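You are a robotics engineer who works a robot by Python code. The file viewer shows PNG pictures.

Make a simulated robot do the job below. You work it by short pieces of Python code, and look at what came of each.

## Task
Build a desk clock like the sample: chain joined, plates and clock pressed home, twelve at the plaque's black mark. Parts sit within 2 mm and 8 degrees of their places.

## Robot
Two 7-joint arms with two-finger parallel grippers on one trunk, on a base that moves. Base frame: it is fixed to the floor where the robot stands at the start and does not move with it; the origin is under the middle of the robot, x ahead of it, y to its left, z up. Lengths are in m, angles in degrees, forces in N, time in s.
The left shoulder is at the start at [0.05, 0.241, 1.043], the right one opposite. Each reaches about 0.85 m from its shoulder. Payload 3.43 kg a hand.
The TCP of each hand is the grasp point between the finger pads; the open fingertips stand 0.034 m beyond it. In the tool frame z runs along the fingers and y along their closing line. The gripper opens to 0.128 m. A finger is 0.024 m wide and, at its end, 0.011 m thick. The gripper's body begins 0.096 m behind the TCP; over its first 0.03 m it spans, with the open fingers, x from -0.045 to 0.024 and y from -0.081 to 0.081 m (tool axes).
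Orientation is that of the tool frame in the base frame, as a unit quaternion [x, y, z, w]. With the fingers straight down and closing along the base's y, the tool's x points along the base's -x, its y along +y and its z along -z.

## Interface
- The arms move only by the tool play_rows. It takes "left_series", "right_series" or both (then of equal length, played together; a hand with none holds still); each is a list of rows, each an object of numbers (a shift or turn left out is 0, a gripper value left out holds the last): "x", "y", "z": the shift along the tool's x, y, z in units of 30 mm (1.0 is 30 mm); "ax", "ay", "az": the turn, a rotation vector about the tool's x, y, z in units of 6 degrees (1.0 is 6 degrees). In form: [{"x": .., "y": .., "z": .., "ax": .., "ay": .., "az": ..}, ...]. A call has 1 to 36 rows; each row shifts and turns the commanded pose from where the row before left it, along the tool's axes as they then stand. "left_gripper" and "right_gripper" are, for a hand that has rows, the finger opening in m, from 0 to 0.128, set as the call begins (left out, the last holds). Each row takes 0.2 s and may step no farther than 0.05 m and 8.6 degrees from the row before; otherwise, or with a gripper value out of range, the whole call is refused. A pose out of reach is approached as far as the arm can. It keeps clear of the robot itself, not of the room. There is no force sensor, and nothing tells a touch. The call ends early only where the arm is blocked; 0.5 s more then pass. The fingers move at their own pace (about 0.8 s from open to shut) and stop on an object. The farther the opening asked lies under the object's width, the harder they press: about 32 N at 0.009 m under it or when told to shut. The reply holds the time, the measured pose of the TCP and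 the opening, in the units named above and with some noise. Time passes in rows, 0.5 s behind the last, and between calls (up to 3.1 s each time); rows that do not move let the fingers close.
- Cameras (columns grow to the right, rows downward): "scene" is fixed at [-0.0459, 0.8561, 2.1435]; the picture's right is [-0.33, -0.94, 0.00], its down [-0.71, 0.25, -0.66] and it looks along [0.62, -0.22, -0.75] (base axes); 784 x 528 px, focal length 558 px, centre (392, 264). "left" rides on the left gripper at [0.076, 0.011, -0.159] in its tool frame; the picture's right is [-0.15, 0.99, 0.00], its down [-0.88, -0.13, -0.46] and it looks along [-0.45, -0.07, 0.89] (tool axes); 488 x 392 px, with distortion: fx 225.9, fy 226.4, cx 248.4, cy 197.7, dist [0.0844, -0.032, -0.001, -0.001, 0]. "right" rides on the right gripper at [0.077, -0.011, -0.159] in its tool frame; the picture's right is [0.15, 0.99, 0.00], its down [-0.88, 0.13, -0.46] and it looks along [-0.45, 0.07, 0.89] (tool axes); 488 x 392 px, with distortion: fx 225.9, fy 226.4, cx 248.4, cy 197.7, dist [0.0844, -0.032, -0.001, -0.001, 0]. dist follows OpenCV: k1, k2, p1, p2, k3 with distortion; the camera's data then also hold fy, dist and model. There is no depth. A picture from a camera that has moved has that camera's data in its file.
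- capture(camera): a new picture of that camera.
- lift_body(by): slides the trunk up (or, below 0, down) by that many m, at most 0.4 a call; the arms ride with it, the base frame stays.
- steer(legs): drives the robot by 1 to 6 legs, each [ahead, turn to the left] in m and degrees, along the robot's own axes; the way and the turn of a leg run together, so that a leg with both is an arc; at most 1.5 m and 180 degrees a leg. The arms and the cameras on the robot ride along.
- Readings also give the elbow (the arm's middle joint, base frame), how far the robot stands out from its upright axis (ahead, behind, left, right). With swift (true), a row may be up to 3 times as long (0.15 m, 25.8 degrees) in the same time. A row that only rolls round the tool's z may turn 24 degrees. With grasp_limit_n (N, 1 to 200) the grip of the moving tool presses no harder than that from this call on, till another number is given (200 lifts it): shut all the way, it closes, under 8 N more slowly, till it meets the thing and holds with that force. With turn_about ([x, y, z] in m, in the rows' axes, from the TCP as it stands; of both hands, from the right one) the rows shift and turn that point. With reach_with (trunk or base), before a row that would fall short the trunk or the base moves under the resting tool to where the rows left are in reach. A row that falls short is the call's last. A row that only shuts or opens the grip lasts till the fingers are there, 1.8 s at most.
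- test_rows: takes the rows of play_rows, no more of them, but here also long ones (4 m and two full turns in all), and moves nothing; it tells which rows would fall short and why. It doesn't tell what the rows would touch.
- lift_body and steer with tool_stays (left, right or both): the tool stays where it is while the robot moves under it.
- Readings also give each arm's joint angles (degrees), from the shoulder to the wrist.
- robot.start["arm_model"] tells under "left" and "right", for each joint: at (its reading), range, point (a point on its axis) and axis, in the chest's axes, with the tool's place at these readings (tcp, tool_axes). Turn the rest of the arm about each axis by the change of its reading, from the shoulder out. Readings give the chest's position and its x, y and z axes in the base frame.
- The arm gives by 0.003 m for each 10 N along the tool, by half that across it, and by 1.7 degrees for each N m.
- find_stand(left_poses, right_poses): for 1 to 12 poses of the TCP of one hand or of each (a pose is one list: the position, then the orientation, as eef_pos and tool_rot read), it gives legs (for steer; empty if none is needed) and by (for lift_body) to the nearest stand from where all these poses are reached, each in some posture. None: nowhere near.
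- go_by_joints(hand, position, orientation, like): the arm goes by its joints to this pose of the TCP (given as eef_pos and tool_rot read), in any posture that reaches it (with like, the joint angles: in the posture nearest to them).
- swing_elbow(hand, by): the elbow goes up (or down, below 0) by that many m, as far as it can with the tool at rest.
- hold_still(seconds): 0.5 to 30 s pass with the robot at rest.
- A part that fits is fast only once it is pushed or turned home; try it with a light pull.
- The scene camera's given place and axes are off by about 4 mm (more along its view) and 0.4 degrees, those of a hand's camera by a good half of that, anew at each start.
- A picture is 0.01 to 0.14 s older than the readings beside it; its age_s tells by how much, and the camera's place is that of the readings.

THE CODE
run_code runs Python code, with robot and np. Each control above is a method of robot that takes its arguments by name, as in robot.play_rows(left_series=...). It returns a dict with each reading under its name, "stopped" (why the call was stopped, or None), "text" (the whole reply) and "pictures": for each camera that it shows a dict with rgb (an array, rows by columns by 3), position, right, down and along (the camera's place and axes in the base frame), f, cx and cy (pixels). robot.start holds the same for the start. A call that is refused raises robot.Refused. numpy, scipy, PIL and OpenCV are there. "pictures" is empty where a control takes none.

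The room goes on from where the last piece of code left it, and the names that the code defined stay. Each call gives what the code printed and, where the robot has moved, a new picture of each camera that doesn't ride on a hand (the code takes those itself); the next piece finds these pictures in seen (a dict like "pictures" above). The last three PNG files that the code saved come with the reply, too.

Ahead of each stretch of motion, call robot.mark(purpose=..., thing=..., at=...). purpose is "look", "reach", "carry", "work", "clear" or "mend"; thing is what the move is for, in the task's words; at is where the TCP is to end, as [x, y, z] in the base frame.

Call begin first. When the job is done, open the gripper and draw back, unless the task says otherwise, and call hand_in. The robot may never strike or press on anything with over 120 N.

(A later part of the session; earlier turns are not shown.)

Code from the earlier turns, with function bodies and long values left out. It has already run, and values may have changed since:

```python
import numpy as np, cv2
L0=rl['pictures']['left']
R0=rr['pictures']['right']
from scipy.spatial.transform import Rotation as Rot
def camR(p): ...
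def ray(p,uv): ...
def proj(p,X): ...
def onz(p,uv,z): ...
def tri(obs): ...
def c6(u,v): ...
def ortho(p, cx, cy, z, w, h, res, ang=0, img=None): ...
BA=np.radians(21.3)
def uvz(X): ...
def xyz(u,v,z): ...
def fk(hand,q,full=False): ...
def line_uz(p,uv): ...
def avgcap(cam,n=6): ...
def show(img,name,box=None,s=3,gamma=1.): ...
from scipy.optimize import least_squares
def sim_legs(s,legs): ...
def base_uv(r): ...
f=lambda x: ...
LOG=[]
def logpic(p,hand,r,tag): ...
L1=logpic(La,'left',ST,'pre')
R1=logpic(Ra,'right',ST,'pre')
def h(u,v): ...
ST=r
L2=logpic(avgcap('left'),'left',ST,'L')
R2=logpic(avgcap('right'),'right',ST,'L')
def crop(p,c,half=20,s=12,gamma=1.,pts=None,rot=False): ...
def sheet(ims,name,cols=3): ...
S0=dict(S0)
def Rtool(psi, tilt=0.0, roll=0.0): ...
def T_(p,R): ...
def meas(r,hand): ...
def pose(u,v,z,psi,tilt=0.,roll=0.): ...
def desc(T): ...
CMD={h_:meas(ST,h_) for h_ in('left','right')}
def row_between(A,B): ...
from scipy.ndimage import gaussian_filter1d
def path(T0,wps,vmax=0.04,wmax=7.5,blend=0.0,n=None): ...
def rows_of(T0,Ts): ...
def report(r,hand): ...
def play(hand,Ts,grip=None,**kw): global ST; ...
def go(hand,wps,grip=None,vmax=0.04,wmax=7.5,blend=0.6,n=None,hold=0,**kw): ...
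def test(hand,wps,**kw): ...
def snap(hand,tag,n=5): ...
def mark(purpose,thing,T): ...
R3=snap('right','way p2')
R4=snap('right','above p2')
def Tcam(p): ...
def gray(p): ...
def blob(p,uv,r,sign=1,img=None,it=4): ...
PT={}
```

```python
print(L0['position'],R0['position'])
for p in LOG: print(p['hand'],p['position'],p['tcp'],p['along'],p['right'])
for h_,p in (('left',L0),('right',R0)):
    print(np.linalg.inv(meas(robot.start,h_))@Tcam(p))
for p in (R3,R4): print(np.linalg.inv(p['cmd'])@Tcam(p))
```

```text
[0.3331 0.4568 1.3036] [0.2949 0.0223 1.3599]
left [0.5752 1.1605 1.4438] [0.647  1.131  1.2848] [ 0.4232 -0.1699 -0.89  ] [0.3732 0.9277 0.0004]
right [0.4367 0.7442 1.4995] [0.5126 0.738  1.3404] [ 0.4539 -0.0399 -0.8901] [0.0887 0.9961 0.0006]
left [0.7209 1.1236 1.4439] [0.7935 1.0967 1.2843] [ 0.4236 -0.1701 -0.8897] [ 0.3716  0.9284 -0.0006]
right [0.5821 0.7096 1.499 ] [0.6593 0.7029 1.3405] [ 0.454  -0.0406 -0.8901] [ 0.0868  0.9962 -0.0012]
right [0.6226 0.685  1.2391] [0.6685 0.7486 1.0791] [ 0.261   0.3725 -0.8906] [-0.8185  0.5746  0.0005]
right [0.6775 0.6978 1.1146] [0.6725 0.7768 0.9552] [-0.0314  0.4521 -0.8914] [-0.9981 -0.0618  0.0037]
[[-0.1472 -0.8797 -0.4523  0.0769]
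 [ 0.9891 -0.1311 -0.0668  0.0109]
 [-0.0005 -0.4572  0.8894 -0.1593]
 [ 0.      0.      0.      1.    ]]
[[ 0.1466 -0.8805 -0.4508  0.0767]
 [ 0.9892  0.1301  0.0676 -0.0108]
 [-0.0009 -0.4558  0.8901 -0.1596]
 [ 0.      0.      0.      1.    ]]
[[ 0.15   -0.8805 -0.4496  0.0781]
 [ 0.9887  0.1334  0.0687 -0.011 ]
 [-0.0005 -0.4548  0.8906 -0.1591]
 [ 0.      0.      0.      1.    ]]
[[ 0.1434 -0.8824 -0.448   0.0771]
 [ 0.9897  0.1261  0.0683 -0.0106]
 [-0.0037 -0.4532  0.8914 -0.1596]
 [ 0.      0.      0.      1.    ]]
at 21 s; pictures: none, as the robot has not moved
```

```python
p=robot.capture(camera='right')['pictures']['right'];print(p['position'],R4['position'],p['age_s'])
def Mnom(hand):
    s=1 if hand=='left' else -1
    return T_([0.0767,s*0.0109,-0.1593],Rot.from_euler('xyz',[-27.1,0,90+s*8.45],degrees=True).as_matrix())
OBS={}  # (pic id,name)->uv
def addobs(p,name,uv,r=None,sign=1):
    if r is not None:
        q=blob(p,uv,r,sign)
        if q is None or np.linalg.norm(q-uv)>max(2.5,r*1.2): print('fail',p['id'],name,uv,q);return
        uv=q
    OBS[(p['id'],name)]=np.array(uv,float)
k=2.5
for n,uv in dict(sFL=(190,453),sFR=(111,547)).items(): addobs(L1,n,h(*uv),1.2)
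for n,uv in dict(p2a=(131.7,179.2),p2b=(122.9,182.1)).items(): addobs(L1,n,uv,1.3)
for n,uv in dict(sFL=(548,398),sBL=(614,516),sBR=(500,567)).items(): addobs(R1,n,h(*uv),1.2)
for n,uv in dict(p2a=(271,171.4),p2b=(262.1,171.6),p1a=(286.1,185),p1b=(278.5,189.4)).items(): addobs(R1,n,uv,1.3)
addobs(R1,'mark',h(550,541),1.5,-1)
for n,uv in dict(sFL=(107,303),sFR=(24,422),sBL=(277,432),sBR=(191,527)).items(): addobs(L2,n,h(*uv),1.4)
for n,uv in dict(p2a=(105.4,118.3),p2b=(95.6,121.8),p1a=(134,131.2),p1b=(129.1,139.6)).items(): addobs(L2,n,uv,1.5)
addobs(L2,'mark',h(211,481),1.6,-1)
for n,uv in dict(sFL=(559,254),sFR=(418,330),sBL=(633,401),sBR=(505,463)).items(): addobs(R2,n,h(*uv),1.2)
for n,uv in dict(p2a=(282.4,115.6),p2b=(272.4,116.2),p1a=(298.9,132.8),p1b=(290.3,138.5)).items(): addobs(R2,n,uv,1.4)
addobs(R2,'mark',h(562,430),1.6,-1)
for j,(a,b) in enumerate([((674,452),(681,468)),((645,469),(652,485)),((612,480),(620,496)),((584,494),(592,509)),((559,511),(567,526)),((528,520),(536,535))]):
    addobs(R2,'r%da'%j,h(*a),1.3);addobs(R2,'r%db'%j,h(*b),1.3)
k=3
for n,uv in dict(sFL=(680,157),sBL=(519,474),sBR=(169,272),p2b=(754,449),p2a=(780,489),p1b=(713,574),p1a=(753,591)).items(): addobs(R3,n,h(*uv),2.3)
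addobs(R3,'mark',h(349,366),3.5,-1)
for j,(a,b) in enumerate([((485,595),(469,624)),((416,569),(399,600)),((346,525),(331,557)),((270,485),(255,521)),((179,455),(168,495)),((94,399),(85,443))]):
    addobs(R3,'r%da'%j,h(*a),2.6);addobs(R3,'r%db'%j,h(*b),2.6)
for n,uv in dict(sFL=(930,18),sBL=(366,242),p2b=(738,471),p2a=(731,543)).items(): addobs(R4,n,h(*uv),4)
for n,uv in dict(r0a=(169,372),r0b=(97,397),r1a=(61,243)).items(): addobs(R4,n,h(*uv),5)
def seeobs(ps,name,half=9,s=9,cols=10):
    ims=[]
    for p in ps:
        for (i,n),uv in OBS.items():
            if i==p['id']:
                o=crop(p,uv,half,s,1,[uv]);cv2.putText(o,'%d %s'%(i,n),(4,o.shape[0]-6),0,.5,(0,255,255),1);ims.append(o)
    sheet(ims,name,cols)
seeobs(LOG,'a.png')
sheet([crop(R2,(170,160),(25,25),12,.7),crop(R2,(322,182),(25,25),12,.7),crop(L2,(175,186),(25,25),12,.7),crop(L2,(325,165),(25,25),12,.7)],'b.png',2)
```

```text
[0.6775 0.6978 1.1146] [0.6775 0.6978 1.1146] 0.025
fail 1 mark [219.5 215.9] None
fail 3 mark [224.3 171.5] None
fail 3 r5b [213.9 213.5] None
at 21 s; pictures: a.png, b.png
```

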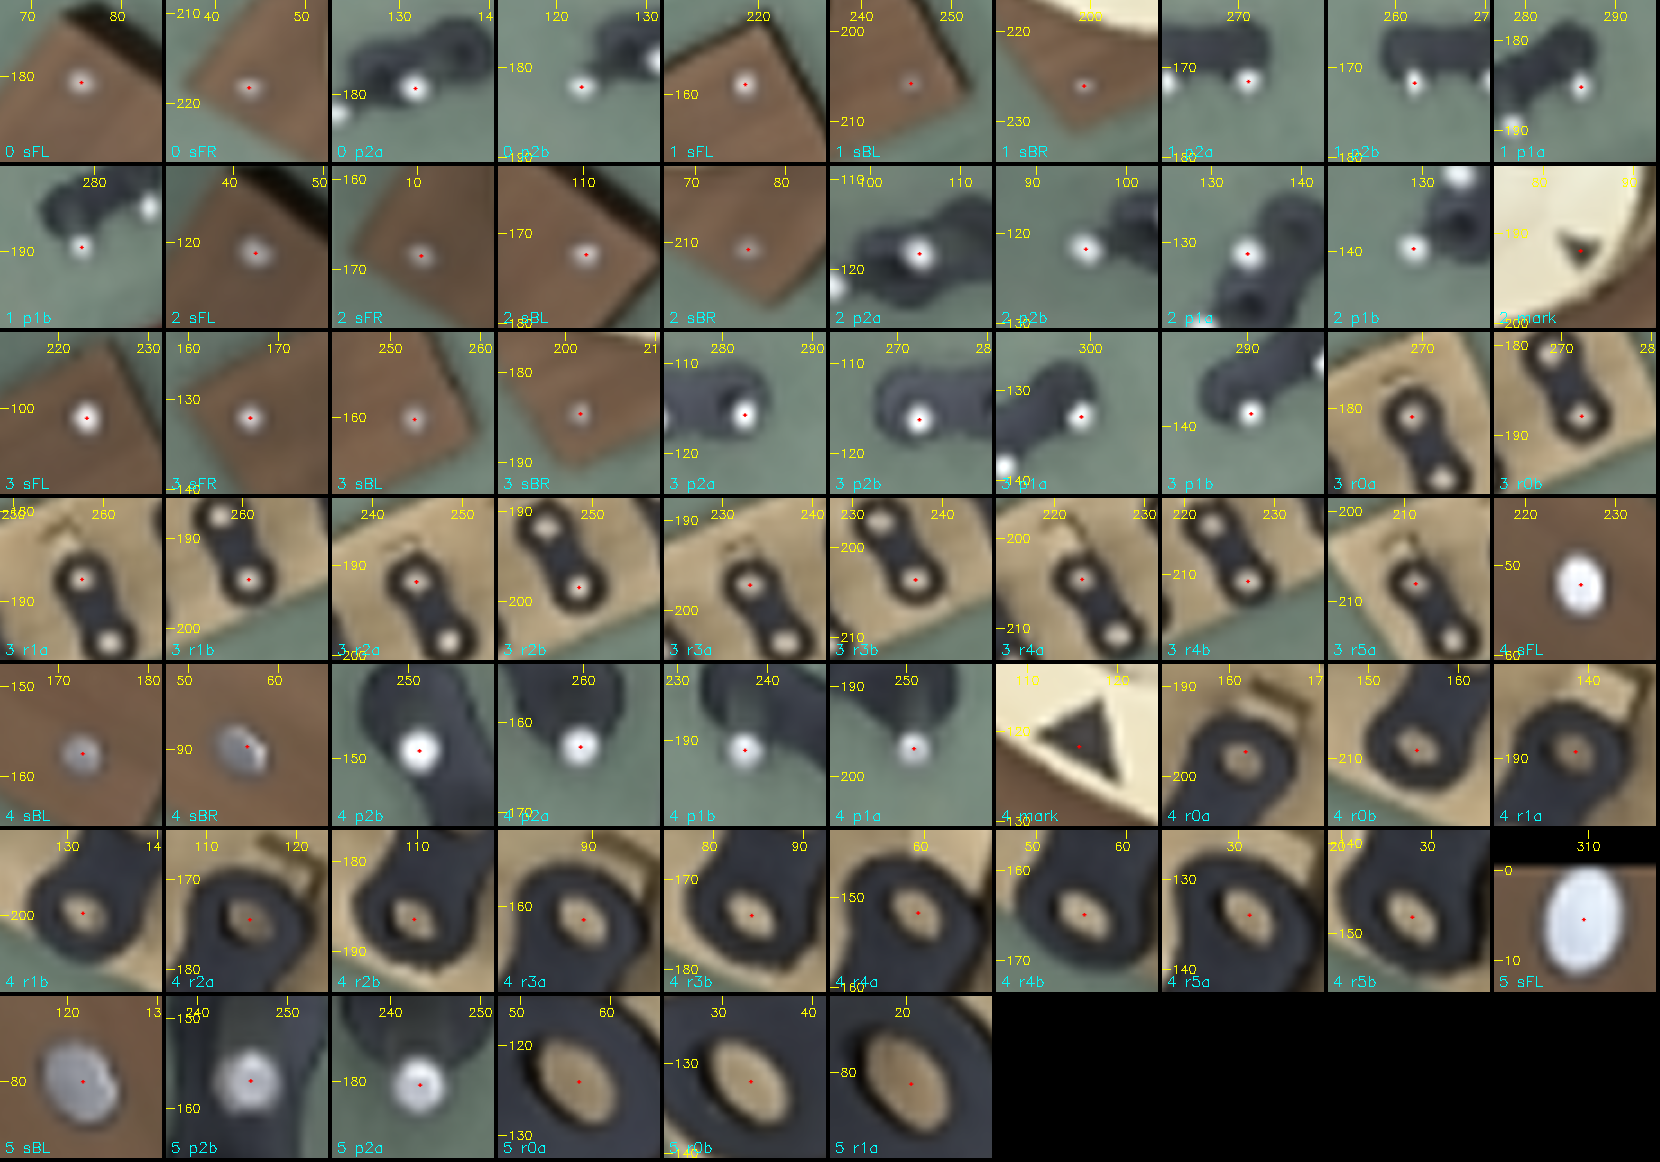

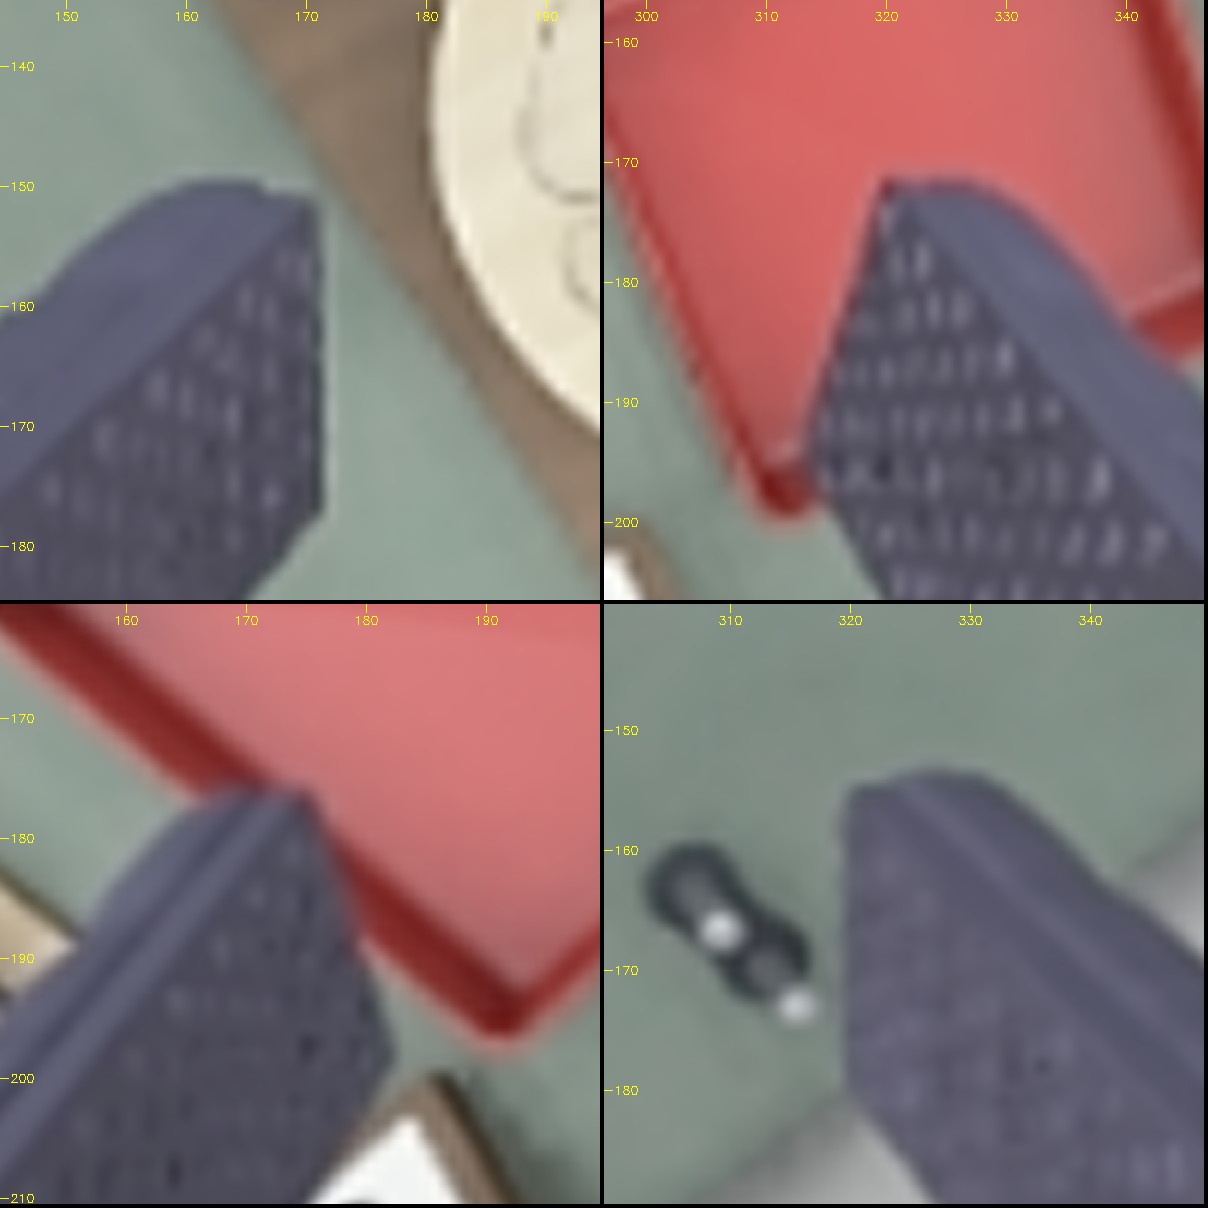

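```python
FOBS={'right':[(.128,1,-1,(171.0,150.8)),(.128,-1,-1,(171.6,177.3)),(.128,1,1,(319.5,171.3)),(.128,-1,1,(313.0,195.5)),(.04,1,-1,(223.4,158.4)),(.04,1,1,(270.6,165.0)),(.04,-1,1,(266.0,187.5))],
'left':[(.1278,1,-1,(175.5,176.0)),(.1278,-1,-1,(182.3,198.3)),(.1278,1,1,(319.5,154.8)),(.1278,-1,1,(319.6,180.3))]}
def dT(x): return T_(x[:3],Rot.from_rotvec(x[3:6]).as_matrix())
def withT(p,T):
    q=dict(p);q['position']=T[:3,3];q['right']=T[:3,0];q['down']=T[:3,1];q['along']=T[:3,2];return q
for p in LOG: p['tool0']=Tcam(p)@np.linalg.inv(Mnom(p['hand']))
DM={'left':np.zeros(6),'right':np.zeros(6)};DP={}
INTR={k_:R4[k_] for k_ in('f','fy','cx','cy','dist')}
def tool_prior(p):
    # mean of the camera's place and the TCP reading
    T=p['tool0'].copy();T[:3,3]=(T[:3,3]+p['tcp'])/2;return T
def Mc(hand): return Mnom(hand)@dT(DM[hand])
def tool_of(p): return tool_prior(p)@dT(DP.get(p['id'],np.zeros(6)))
def cal(p): return withT(p,tool_of(p)@Mc(p['hand']))
def incam(hand): return withT(INTR,Mc(hand))
from scipy.sparse import lil_matrix
PAIRS=[('p2a','p2b'),('p1a','p1b')]+[('r%da'%j,'r%db'%j) for j in range(6)]
def BAfit(verbose=True,sig=0.3):
    ids=sorted({i for i,n in OBS});cnt={}
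    for i,n in OBS: cnt[n]=cnt.get(n,0)+1
    names=[n for n in PT if cnt.get(n,0)>=2]
    x0=np.r_[DM['left'],DM['right'],0.012,0.0254,np.concatenate([DP.get(i,np.zeros(6)) for i in ids]),np.concatenate([PT[n] for n in names])]
    o=14+6*len(ids);ni={n:j for j,n in enumerate(names)}
    per={i:[n for (j,n) in OBS if j==i and n in ni] for i in ids}
    uvs={i:np.array([OBS[(i,n)] for n in per[i]]) for i in ids};pri={i:tool_prior(LOG[i]) for i in ids}
    def res(x,det=False):
        M={'left':Mnom('left')@dT(x[:6]),'right':Mnom('right')@dT(x[6:12])};X=x[o:].reshape(-1,3);R=[];D={}
        for a,i in enumerate(ids):
            d=x[14+6*a:20+6*a]
            if per[i]:
                e=proj(withT(INTR,pri[i]@dT(d)@M[LOG[i]['hand']]),X[[ni[n] for n in per[i]]])-uvs[i];R.append(e.ravel()/sig);D[i]=e
            R.append(d/np.r_[.0008,.0008,.0004,[np.radians(.07)]*3])
        for h_ in M:
            e=np.array([proj(withT(INTR,M[h_]),[sx*x[12],sy*g/2,0.034])[0]-uv for g,sx,sy,uv in FOBS[h_]]);R.append(e.ravel()/0.6);D[h_]=e
        R.append(x[:12]/np.tile(np.r_[.002,.002,.003,[np.radians(.3)]*3],2));R.append([(x[12]-.012)/.0005,(x[13]-.0254)/.001])
        for a,b in PAIRS:
            if a in ni and b in ni: d=X[ni[a]]-X[ni[b]];R.append([(np.linalg.norm(d)-x[13])/.0003,d[2]/.0002])
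        zs=[X[ni[n],2] for n in('sFL','sFR','sBL','sBR') if n in ni];R.append((zs-np.mean(zs))/.0001)
        return D if det else np.concatenate(R)
    s=least_squares(res,x0,x_scale=1e-3,loss='soft_l1',f_scale=1.5,max_nfev=30);x=s.x
    DM['left']=x[:6].copy();DM['right']=x[6:12].copy()
    for a,i in enumerate(ids): DP[i]=x[14+6*a:20+6*a].copy()
    for n in names: PT[n]=x[o+3*ni[n]:o+3*ni[n]+3].copy()
    sd=np.sqrt(np.diag(np.linalg.inv(s.jac.T@s.jac)))
    if verbose:
        D=res(x,True);f=np.r_[[1000]*3,[57.3]*3]
        print('DM L',x[:6]*f,sd[:6]*f);print('DM R',x[6:12]*f,sd[6:12]*f,'hw,pitch',x[12:14])
        for i in ids:
            if i in D: print(i,'n',len(D[i]),'rms %.2f'%np.sqrt((D[i]**2).mean()),np.round(DP[i]*f,2),[(n,np.round(e,1)) for n,e in zip(per[i],D[i]) if np.hypot(*e)>.8])
        print('fing',np.round(D['left'].ravel(),1),np.round(D['right'].ravel(),1))
        if verbose>1:
            for n in names: print(n,uvz(PT[n]),np.round(sd[o+3*ni[n]:o+3*ni[n]+3]*1000,2))
OBS.pop((4,'mark'));OBS.pop((2,'mark'))
BAfit(2)
```

```text
DM L [ 1.3011 -0.4894  2.0343  0.2341 -0.0958  0.0394] [0.5797 0.6358 0.8435 0.1484 0.1222 0.1329]
DM R [ 0.3279  1.3034  7.2212 -0.0513  0.4116  0.5271] [0.5553 0.463  0.7949 0.1068 0.1284 0.1433] hw,pitch [0.0117 0.0255]
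0 n 4 rms 0.10 [-0.15 -0.18 -0.06  0.03 -0.01 -0.03] []
1 n 7 rms 0.08 [-0.15  0.23 -0.01 -0.01 -0.01 -0.02] []
2 n 8 rms 0.06 [ 0.68  0.05  0.06 -0.02  0.03  0.04] []
3 n 19 rms 0.08 [ 0.38  0.42  0.01 -0.03  0.03  0.  ] []
4 n 18 rms 0.18 [ 0.03 -0.24 -0.17  0.01 -0.    0.02] [('r0a', array([-0.3,  0.9]))]
5 n 7 rms 0.07 [ 0.43 -0.42  0.16  0.   -0.    0.01] []
fing [-0.1 -0.3  0.5  0.4 -0.1  0.3 -0.1 -0.2] [ 0.1  0.2  0.  -0.2  0.3 -0.  -0.5 -0.5  0.9  0.2 -0.3 -0.2 -0.5  1.6]
sFL [0.8212 0.3769 0.8729] [0.74 0.7  1.35]
sBL [0.9909 0.3765 0.8729] [0.87 0.77 1.35]
sBR [0.9897 0.2074 0.8729] [1.15 1.08 1.35]
sFR [0.8204 0.2071 0.8729] [1.1  1.14 1.35]
p2b [0.9062 0.4724 0.8881] [0.64 0.66 1.09]
p2a [0.9168 0.4955 0.8881] [0.64 0.66 1.09]
p1b [0.9783 0.4924 0.888 ] [0.73 0.73 1.22]
p1a [0.9752 0.5177 0.888 ] [0.72 0.73 1.22]
r0a [1.0683 0.3914 0.8743] [1.75 1.04 2.5 ]
r0b [1.0939 0.3913 0.8743] [1.85 1.08 2.49]
r1a [1.073  0.3526 0.8745] [2.09 0.93 2.76]
r1b [1.0985 0.3504 0.8745] [2.1  1.06 2.76]
r2a [1.068  0.3116 0.8748] [2.61 0.98 3.79]
r2b [1.0934 0.3116 0.8748] [2.67 1.02 3.78]
r3a [1.0686 0.2715 0.8738] [2.71 1.07 3.71]
r3b [1.0941 0.2714 0.8738] [2.76 1.1  3.7 ]
r4a [1.077 0.231 0.874] [2.78 1.21 3.54]
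r4b [1.1025 0.2311 0.874 ] [2.83 1.23 3.53]
r5a [1.0712 0.192  0.874 ] [3.57 1.7  4.48]
at 21 s; pictures: none, as the robot has not moved
```

```python
def orth(p,u,v,z,w,res,hh=None,gamma=1.,ang=0):
    o=ortho(cal(p) if 'hand' in p else p,*xyz(u,v,0)[:2],z,w,hh or w,res,21.3+ang)
    return ((o/255.)**gamma*255).astype(np.uint8)
ims=[orth(R4,0.9115,0.484,0.861,0.07,0.000125,gamma=.7),orth(R3,0.9115,0.484,0.861,0.07,0.000125,gamma=.7),orth(L2,0.9115,0.484,0.861,0.07,0.000125,gamma=.7),
orth(R4,1.081,0.391,0.876,0.07,0.000125,gamma=.7),orth(R3,1.081,0.391,0.876,0.07,0.000125,gamma=.7),orth(R3,0.9767,0.505,0.861,0.07,0.000125,gamma=.7)]
sheet(ims,'a.png',3)
sheet([orth(p,0.9055,0.292,0.89,0.2,0.00025) for p in (R3,R2,L2,R4)],'b.png',2)
```

```text
at 21 s; pictures: a.png, b.png
```

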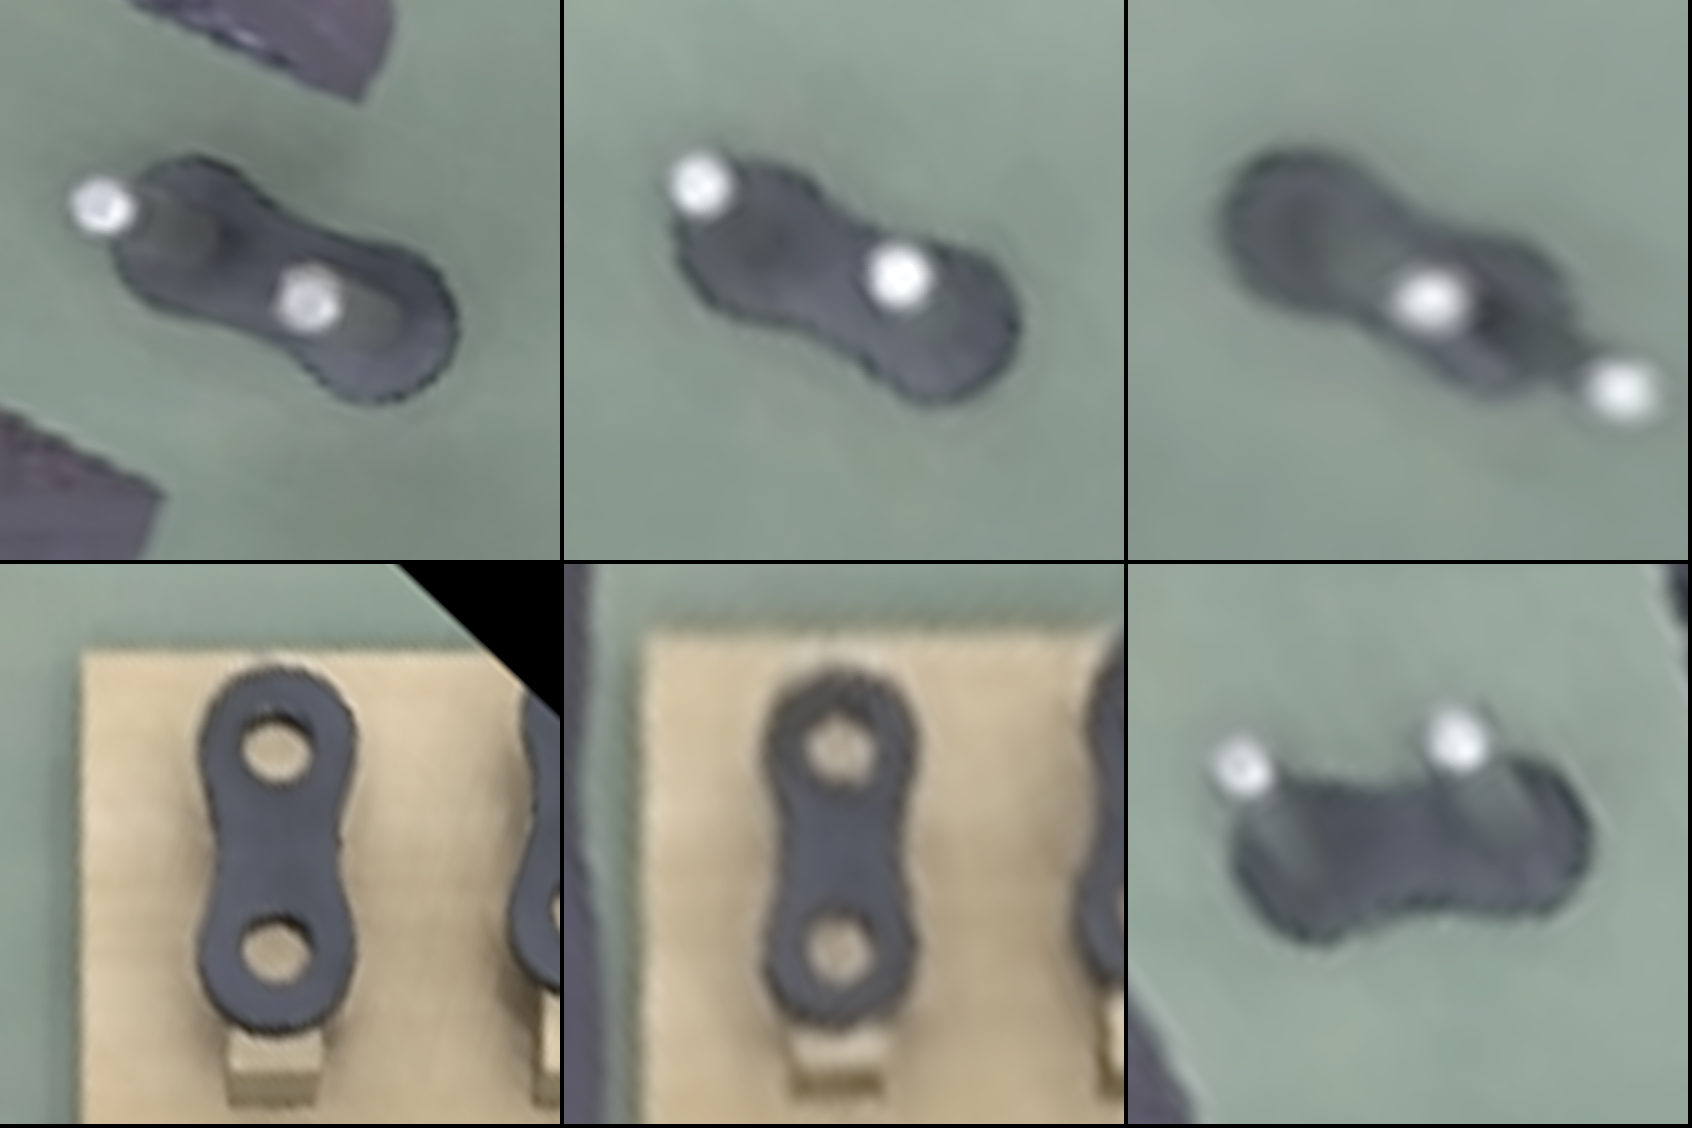

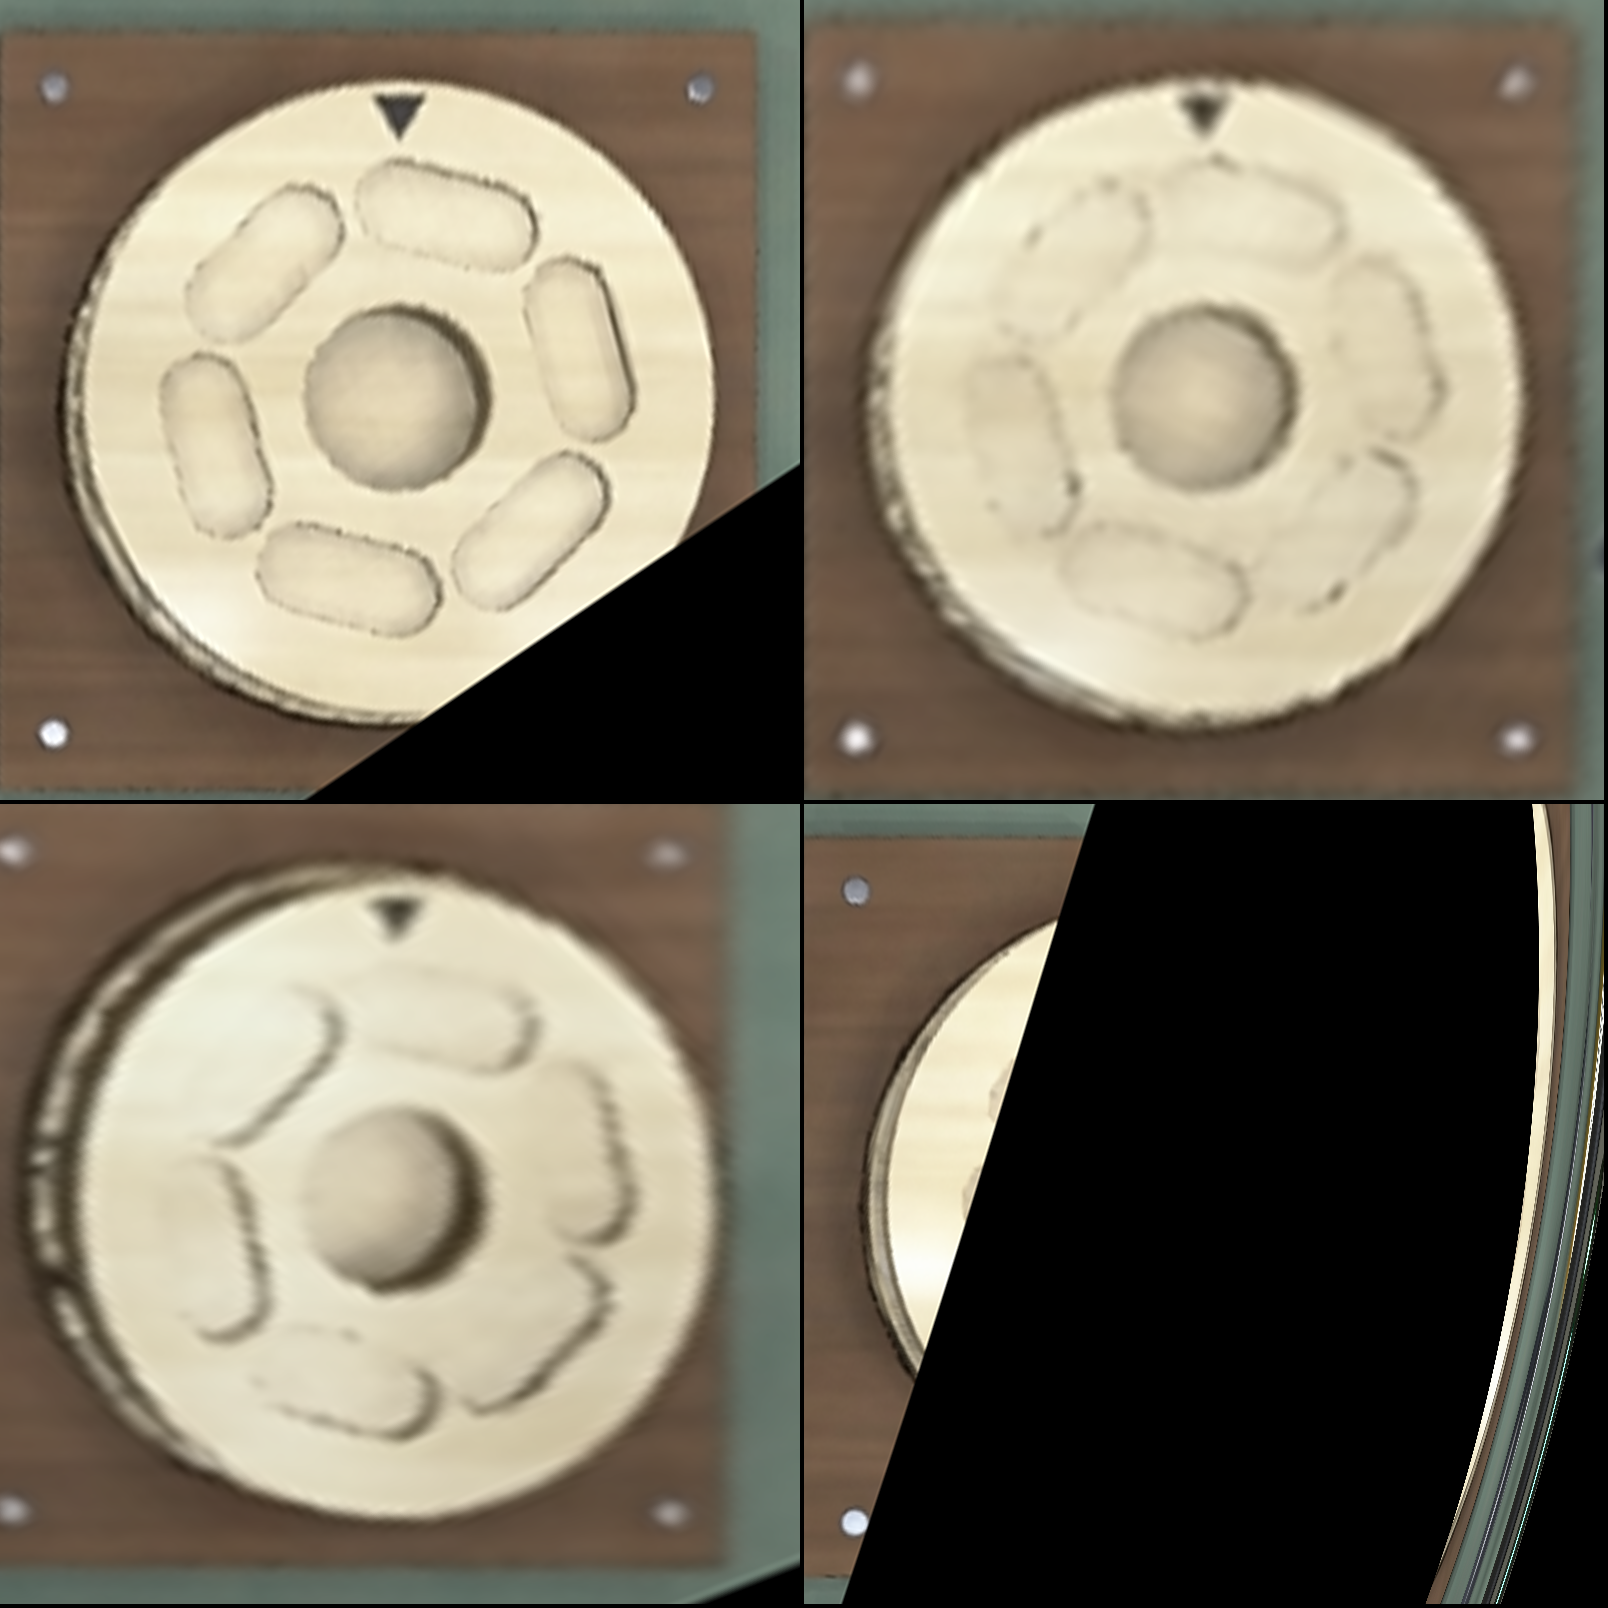

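```python
PITCH=0.0254
def dogbone(a,waist,n=72):
    # outline points and outward normals; long axis x
    hp=PITCH/2; w=waist/2
    r=(hp*hp+w*w-a*a)/(2*(a-w)); th=np.arctan2(w+r,hp)  # concave radius, tangent angle
    t=np.linspace(-(np.pi-th),np.pi-th,n//3);N1=np.c_[np.cos(t),np.sin(t)];P1=N1*a+[hp,0]
    s=np.linspace(th,np.pi-th,n//6+2)[1:-1];N2=np.c_[-np.cos(s),np.sin(s)];P2=np.array([0,w+r])-N2*r
    return np.vstack([P1,P2,-P1,-P2]),np.vstack([N1,N2,-N1,-N2])
def circle(r,c=(0,0),n=36):
    t=np.arange(n)*2*np.pi/n;N=np.c_[np.cos(t),np.sin(t)];return N*r+c,N
def slot(a,n=48):
    t=np.linspace(-np.pi/2,np.pi/2,n//3);N1=np.c_[np.cos(t),np.sin(t)];P1=N1*a+[PITCH/2,0]
    s=np.linspace(PITCH/2,-PITCH/2,n//6+2)[1:-1];P2=np.c_[s,a+0*s];N2=np.c_[0*s,1+0*s]
    return np.vstack([P1,P2,-P1,-P2]),np.vstack([N1,N2,-N1,-N2])
def ppose(u,v,z,ang): return T_(xyz(u,v,z),Rot.from_euler('z',np.radians(ang)+BA).as_matrix())
def place(T,PN,z,cam=None,zlow=None,pol=1,inner=False):
    P_,N_=PN;X=np.c_[P_,np.full(len(P_),z)]@T[:3,:3].T+T[:3,3];N=np.c_[N_,np.zeros(len(N_))]@T[:3,:3].T
    if zlow is not None:
        facing=((cam['position']-X)*N).sum(1)*(-1 if inner else 1)>0
        X=X+np.outer(np.where(facing,zlow-z,0),T[:3,2])
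    return np.c_[X,np.cross(T[:3,2],N),N,np.full(len(X),pol)]
def samp(g,uv): return cv2.remap(g,uv[...,0].astype(np.float32),uv[...,1].astype(np.float32),cv2.INTER_CUBIC,borderMode=cv2.BORDER_REPLICATE)
def fingermask(p,margin=1.5):
    c=incam(p['hand']);m=np.zeros((392,488),np.uint8);g=p['grip']/2
    for sy in(-1,1):
        for z0,z1,t0,t1,w0,w1 in[(0.034,0.004,.011,.013,.012,.012),(0.004,-0.09,.022,.032,.0125,.016)]:
            B=[[sx*w,sy*(g+k_*t),z] for z,t,w in((z0,t0,w0),(z1,t1,w1)) for sx in(-1,1) for k_ in(0,1)]
            cv2.fillConvexPoly(m,cv2.convexHull(np.round(proj(c,B)*16).astype(np.int32)),255,8,4)
    body=[(0,268),(45,235),(440,275),(488,315),(488,392),(0,392)] if p['hand']=='right' else [(0,330),(60,277),(450,232),(488,255),(488,392),(0,392)]
    cv2.fillPoly(m,[np.array(body,np.int32)],255)
    return cv2.distanceTransform(255-m,cv2.DIST_L2,5)<=margin
def findedges(p,cam,E,w,minc=6,img=None):
    # pol +1: brighter outside; -1: brighter inside; 0: either; 2: dark line
    g=gray(p) if img is None else img
    uv=proj(cam,E[:,:3]);t=proj(cam,E[:,:3]+E[:,3:6]*1e-4)-uv;n=np.c_[t[:,1],-t[:,0]];n/=np.linalg.norm(n,axis=1,keepdims=True)+1e-12
    o=proj(cam,E[:,:3]+E[:,6:9]*1e-4)-uv;n*=np.sign((n*o).sum(1))[:,None];t=np.c_[-n[:,1],n[:,0]]
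    s=np.arange(-w-1,w+1.01,.125)
    pr=np.mean([samp(g,uv[:,None]+s[None,:,None]*n[:,None]+d*t[:,None]) for d in(-.6,0,.6)],0)
    d1=gaussian_filter1d(pr,4,axis=1,order=1,mode='nearest')*8;d2=gaussian_filter1d(pr,5,axis=1,order=2,mode='nearest',truncate=6)*64
    pol=E[:,9:10];sc=np.where(pol==2,d2,np.where(pol==0,np.abs(d1),d1*pol))[:,8:-8]
    j=sc.argmax(1);i=np.arange(len(j));c=sc[i,j];jj=np.clip(j,1,sc.shape[1]-2)
    a,b,cc=sc[i,jj-1],sc[i,jj],sc[i,jj+1];off=s[8:-8][jj]+.125*np.clip(.5*(a-cc)/(a-2*b+cc-1e-9),-1,1)
    ok=(j>0)&(j<sc.shape[1]-1)&(c>minc)&(uv[:,0]>3)&(uv[:,0]<g.shape[1]-4)&(uv[:,1]>3)&(uv[:,1]<g.shape[0]-4)&(((E[:,:3]-cam['position'])@cam['along'])>0)
    nn=((E[:,:3]-cam['position'])@camR(cam));ok&=np.hypot(nn[:,0],nn[:,1])<1.35*nn[:,2]
    if 'hand' in p:
        if 'mask' not in p: p['mask']=fingermask(p)
        q=np.clip(np.round(uv).astype(int),0,[487,391]);ok&=~p['mask'][q[:,1],q[:,0]]
    return uv+off[:,None]*n,n,ok
def efit(pics,model,x0,sig,ws=(3,2,1.2,1),cams=None,minc=6,draw=None,half=None,s=10,imgs=None,quiet=False):
    x=np.array(x0,float);x0=x.copy();sig=np.array(sig,float);cams=cams or [cal(p) for p in pics];imgs=imgs or [None]*len(pics)
    for w in ws:
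        F=[findedges(p,c,model(x,c),w,minc,im) for p,c,im in zip(pics,cams,imgs)]
        def res(y): 
            x_=x0+y*sig
            return np.concatenate([((proj(c,model(x_,c)[ok,:3])-e[ok])*n[ok]).sum(1)/.25 for c,(e,n,ok) in zip(cams,F)]+[y])
        so=least_squares(res,(x-x0)/sig,loss='cauchy',f_scale=max(1.,w),diff_step=None);x=x0+so.x*sig
    sd=np.sqrt(np.diag(np.linalg.pinv(so.jac.T@so.jac)))*sig;r=res(so.x)[:-len(x)]*.25
    if not quiet: print('fit',np.round(x,5),'sd',np.round(sd,5),'n',len(r),'med px %.2f'%np.median(np.abs(r)))
    if draw:
        ims=[]
        for p,c,(e,n,ok) in zip(pics,cams,F):
            uv=proj(c,model(x,c)[:,:3]);cen=(uv.min(0)+uv.max(0))/2;hf=half or int((uv.max(0)-uv.min(0)).max()/2+8)
            ims.append(crop(p,cen,hf,s if half else max(2,int(400/hf)),.7,uv[ok] if ok.any() else uv))
        sheet(ims,draw,2 if len(ims)>1 else 1)
    return x
def plaque_model(x,c):
    T=ppose(x[0],x[1],x[2],0);return np.vstack([place(T,circle(x[3],n=120),0,pol=-1),place(T,circle(x[4],n=60),0,pol=1)])
xp=efit([R3,R2,L2,R4,R1],plaque_model,[0.9055,0.292,0.89,0.079,0.0232],[.003]*5,ws=(2,1.2,1,1))
def pocket_model(x,c):
    out=[]
    for k_ in range(6):
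        a=x[2]+45+60*k_;T=ppose(x[0]+x[3]*np.cos(np.radians(a)),x[1]+x[3]*np.sin(np.radians(a)),xp[2]-.0003,a+90);out.append(place(T,slot(x[4]),0,pol=2))
    return np.vstack(out)
xk=efit([R3],pocket_model,[xp[0],xp[1],0,0.0474,0.011],[.002,.002,2,.002,.002],ws=(2,1.2,1),minc=3,draw='a.png')
c2=uvz((PT['p2a']+PT['p2b'])/2);d=uvz(PT['p2a']-PT['p2b']);a2=np.degrees(np.arctan2(d[1],d[0]));print(c2,a2)
def base_model(x,c): return place(ppose(*x[:4]),dogbone(x[4],x[5]),x[6],c,0.)
xb=efit([R4,R3,L2,R2,L1,R1],base_model,[c2[0],c2[1],0.86,a2,0.01,0.0155,0.003],[.002,.002,.003,3,.001,.001,.001],ws=(2,1.2,1),draw='b.png',half=25)
```

```text
fit [0.9063 0.2918 0.8889 0.0791 0.0237] sd [0.0001 0.0001 0.0001 0.     0.0001] n 709 med px 0.15
fit [ 0.9062  0.2921 -0.096   0.0473  0.0104] sd [0.     0.     0.0542 0.     0.    ] n 287 med px 0.17
[0.9115 0.484  0.8881] 65.2787918216337
fit [ 0.9116  0.4841  0.8578 65.0007  0.0104  0.0166  0.0017] sd [0.     0.0001 0.0003 0.1948 0.0001 0.0002 0.0005] n 397 med px 0.12
at 21 s; pictures: a.png, b.png
```

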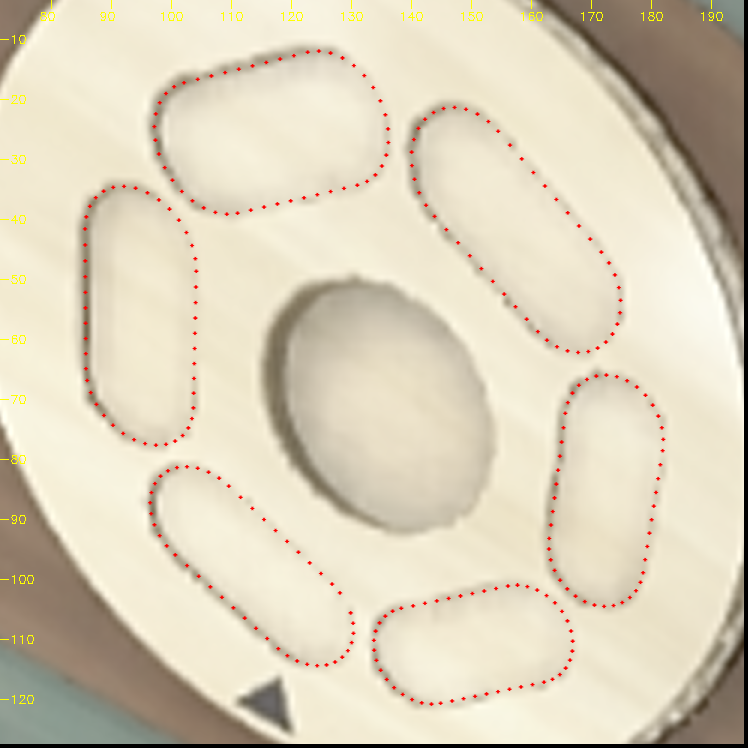

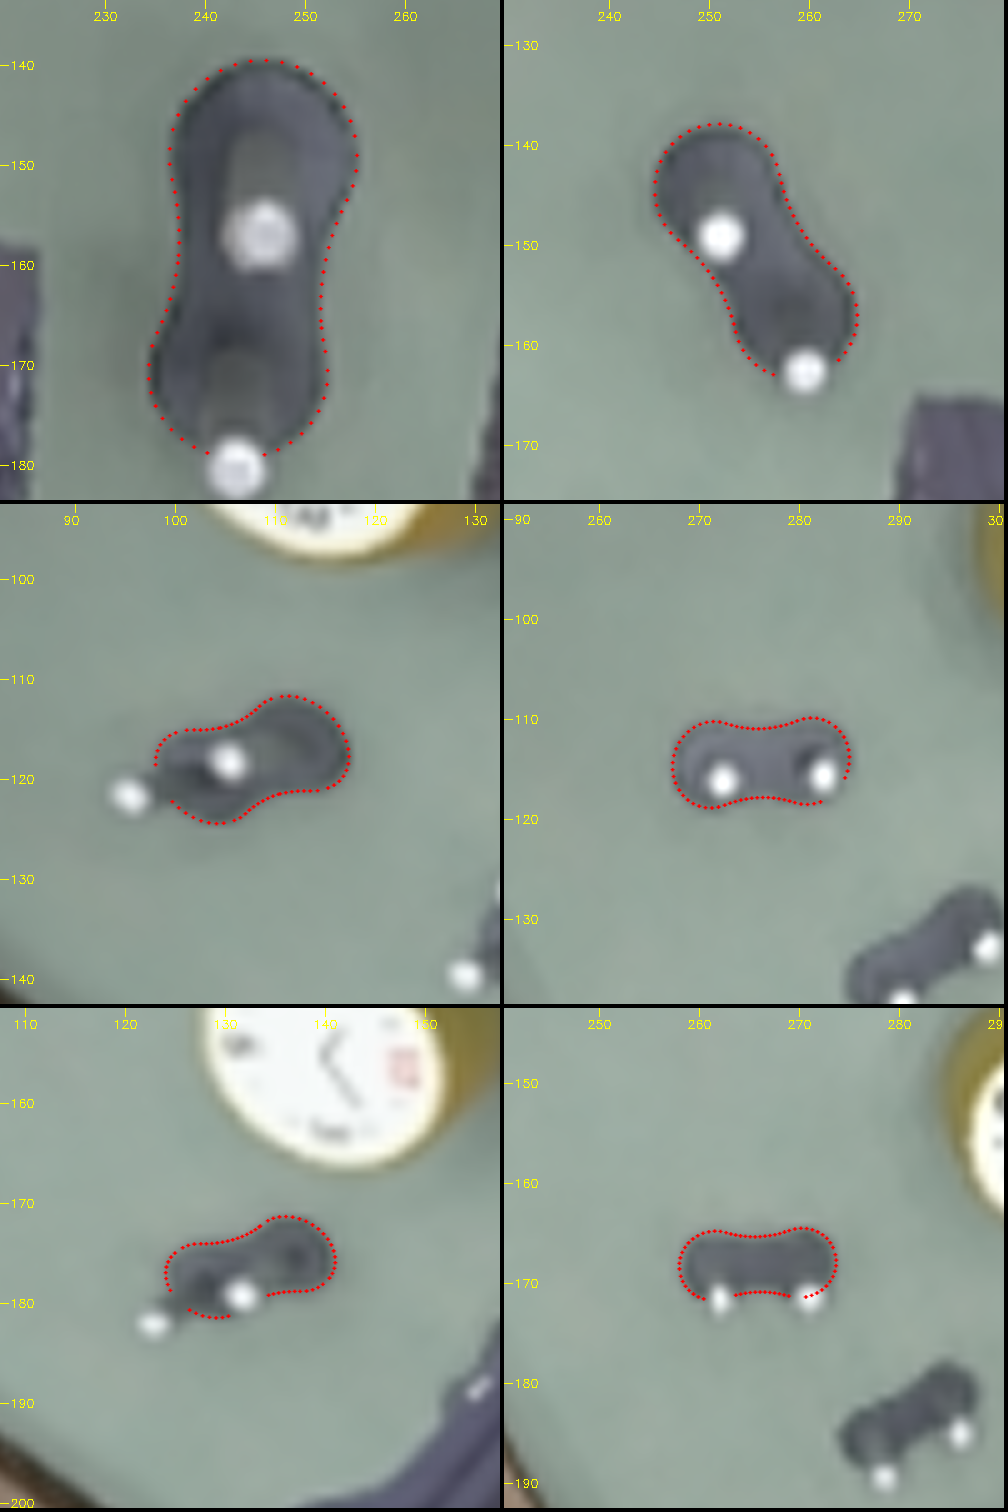

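```python
ZT=0.8575;ZP=0.889;PC=np.array([0.9062,0.2920]);PYAW=-0.1;RR=0.0474
OFF={}
def setoff(p):
    A=tool_of(p);C=p['cmd'];OFF[p['hand']]=(A[:3,3]-C[:3,3],Rot.from_matrix(A[:3,:3]@C[:3,:3].T).as_rotvec())
    print('off',np.round(uvz(OFF[p['hand']][0])*1000,2),np.round(np.degrees(uvz(OFF[p['hand']][1])),2))
def cmdfor(hand,T):
    t,w=OFF[hand];return T_(T[:3,3]-t,Rot.from_rotvec(-w).as_matrix()@T[:3,:3])
setoff(R4)
G=pose(0.9115,0.4840,ZT+0.012+0.034,65.2)
go('right',cmdfor('right',G),grip=0.026,vmax=0.02)
R5=snap('right','at p2')
sheet([crop(R5,(246,185),(50,45),12,.7,proj(cal(R5),[PT['p2a'],PT['p2b']]))],'b.png',1)
```

```text
off [-0.4  -0.13 -0.01] [-0.08  0.25 -0.21]
right t 21.8 meas [ 0.9124  0.4842  0.9038 65.3764  0.1715 -0.3194] | meas-cmd mm [0.5 0.1 0.3] deg [-0.04 -0.   -0.13] grip 0.0257 q [102.9, -10.2, -111.0, 85.0, 105.5, -68.4, -10.3] chest z 1.1838 stopped None
   ["right joints allow a turn about the tool's z of: [130.0, -160.0]"]
Traceback (most recent call last):
  File "code22", line 13, in <module>
    sheet([crop(R5,(246,185),(50,45),12,.7,proj(cal(R5),[PT['p2a'],PT['p2b']]))],'b.png',1)
                                                ~~~^^^^
  File "code19", line 15, in cal
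    def cal(p): return withT(p,tool_of(p)@Mc(p['hand']))
                               ~~~~~~~^^^
  File "code19", line 14, in tool_of
    def tool_of(p): return tool_prior(p)@dT(DP.get(p['id'],np.zeros(6)))
                           ~~~~~~~~~~^^^
  File "code19", line 12, in tool_prior
    T=p['tool0'].copy();T[:3,3]=(T[:3,3]+p['tcp'])/2;return T
      ~^^^^^^^^^
KeyError: 'tool0'
at 22 s; pictures: scene
```

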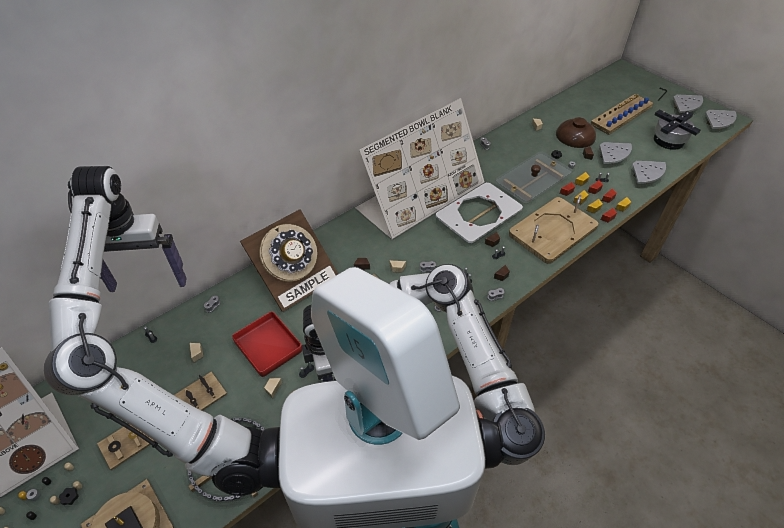

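```python
R5['tool0']=Tcam(R5)@np.linalg.inv(Mnom('right'))
def snap(hand,tag,n=5):
    p=logpic(avgcap(hand,n),hand,ST,tag);p['cmd']=CMD[hand].copy();p['id']=len(LOG)-1;p['tool0']=Tcam(p)@np.linalg.inv(Mnom(hand));return p
def autoobs(p,names,rad=None):
    c=cal(p);m=fingermask(p,2)
    for n in names:
        uv=proj(c,PT[n])[0];X=(PT[n]-c['position'])@camR(c)
        if X[2]<=0 or np.hypot(X[0],X[1])>1.35*X[2]: continue
        r=(rad or (0.0035 if n[0]=='s' else 0.0038))*226/X[2]*1.05
        if not(r+2<uv[0]<486-r and r+1<uv[1]<390-r) or m[int(uv[1]),int(uv[0])]: continue
        addobs(p,n,uv,max(r,1.2))
autoobs(R5,['p2a','p2b','sBL','sFL','r0a','r0b','p1a','p1b'])
BAfit()
print(desc(tool_of(R5)));setoff(R5)
for n in('p2a','p2b'): print(n,(np.linalg.inv(tool_of(R5))@np.r_[PT[n],1])[:3]*1000)
sheet([crop(R5,(246,185),(50,45),12,.7,proj(cal(R5),[PT['p2a'],PT['p2b']]))],'b.png',1);seeobs([R5],'a.png',12,10,5)
```

```text
DM L [ 1.3057 -0.5061  2.039   0.2284 -0.0966  0.0245] [0.5731 0.6294 0.8432 0.1458 0.1196 0.1327]
DM R [ 0.2111  1.1702  7.1825 -0.09    0.447   0.5428] [0.543  0.4503 0.7917 0.1018 0.1242 0.1436] hw,pitch [0.0117 0.0255]
0 n 4 rms 0.11 [-0.19 -0.2  -0.06  0.03 -0.02 -0.03] []
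1 n 7 rms 0.10 [-0.15  0.26  0.01 -0.01 -0.01 -0.03] []
2 n 8 rms 0.07 [ 0.71  0.04  0.06 -0.02  0.03  0.04] []
3 n 19 rms 0.08 [ 0.46  0.48  0.03 -0.03  0.03 -0.01] []
4 n 18 rms 0.18 [-0.27 -0.21 -0.26  0.02 -0.01  0.01] [('r0a', array([-0.3,  0.9]))]
5 n 7 rms 0.08 [ 0.06 -0.53 -0.07  0.02 -0.   -0.01] []
6 n 3 rms 0.19 [ 0.74  0.23  0.29 -0.02 -0.    0.04] []
fing [-0.1 -0.3  0.5  0.4 -0.1  0.3 -0.1 -0.2] [ 0.1  0.3  0.  -0.2  0.3 -0.  -0.6 -0.5  0.8  0.2 -0.3 -0.2 -0.5  1.6]
[ 0.9119  0.4839  0.9039 65.407   0.1202 -0.2501]
off [-0.04 -0.25  0.4 ] [-0.07 -0.03 -0.01]
p2a [-12.9288   0.4724  15.2279]
p2b [12.6147  0.2805 15.1902]
at 22 s; pictures: b.png, a.png
```

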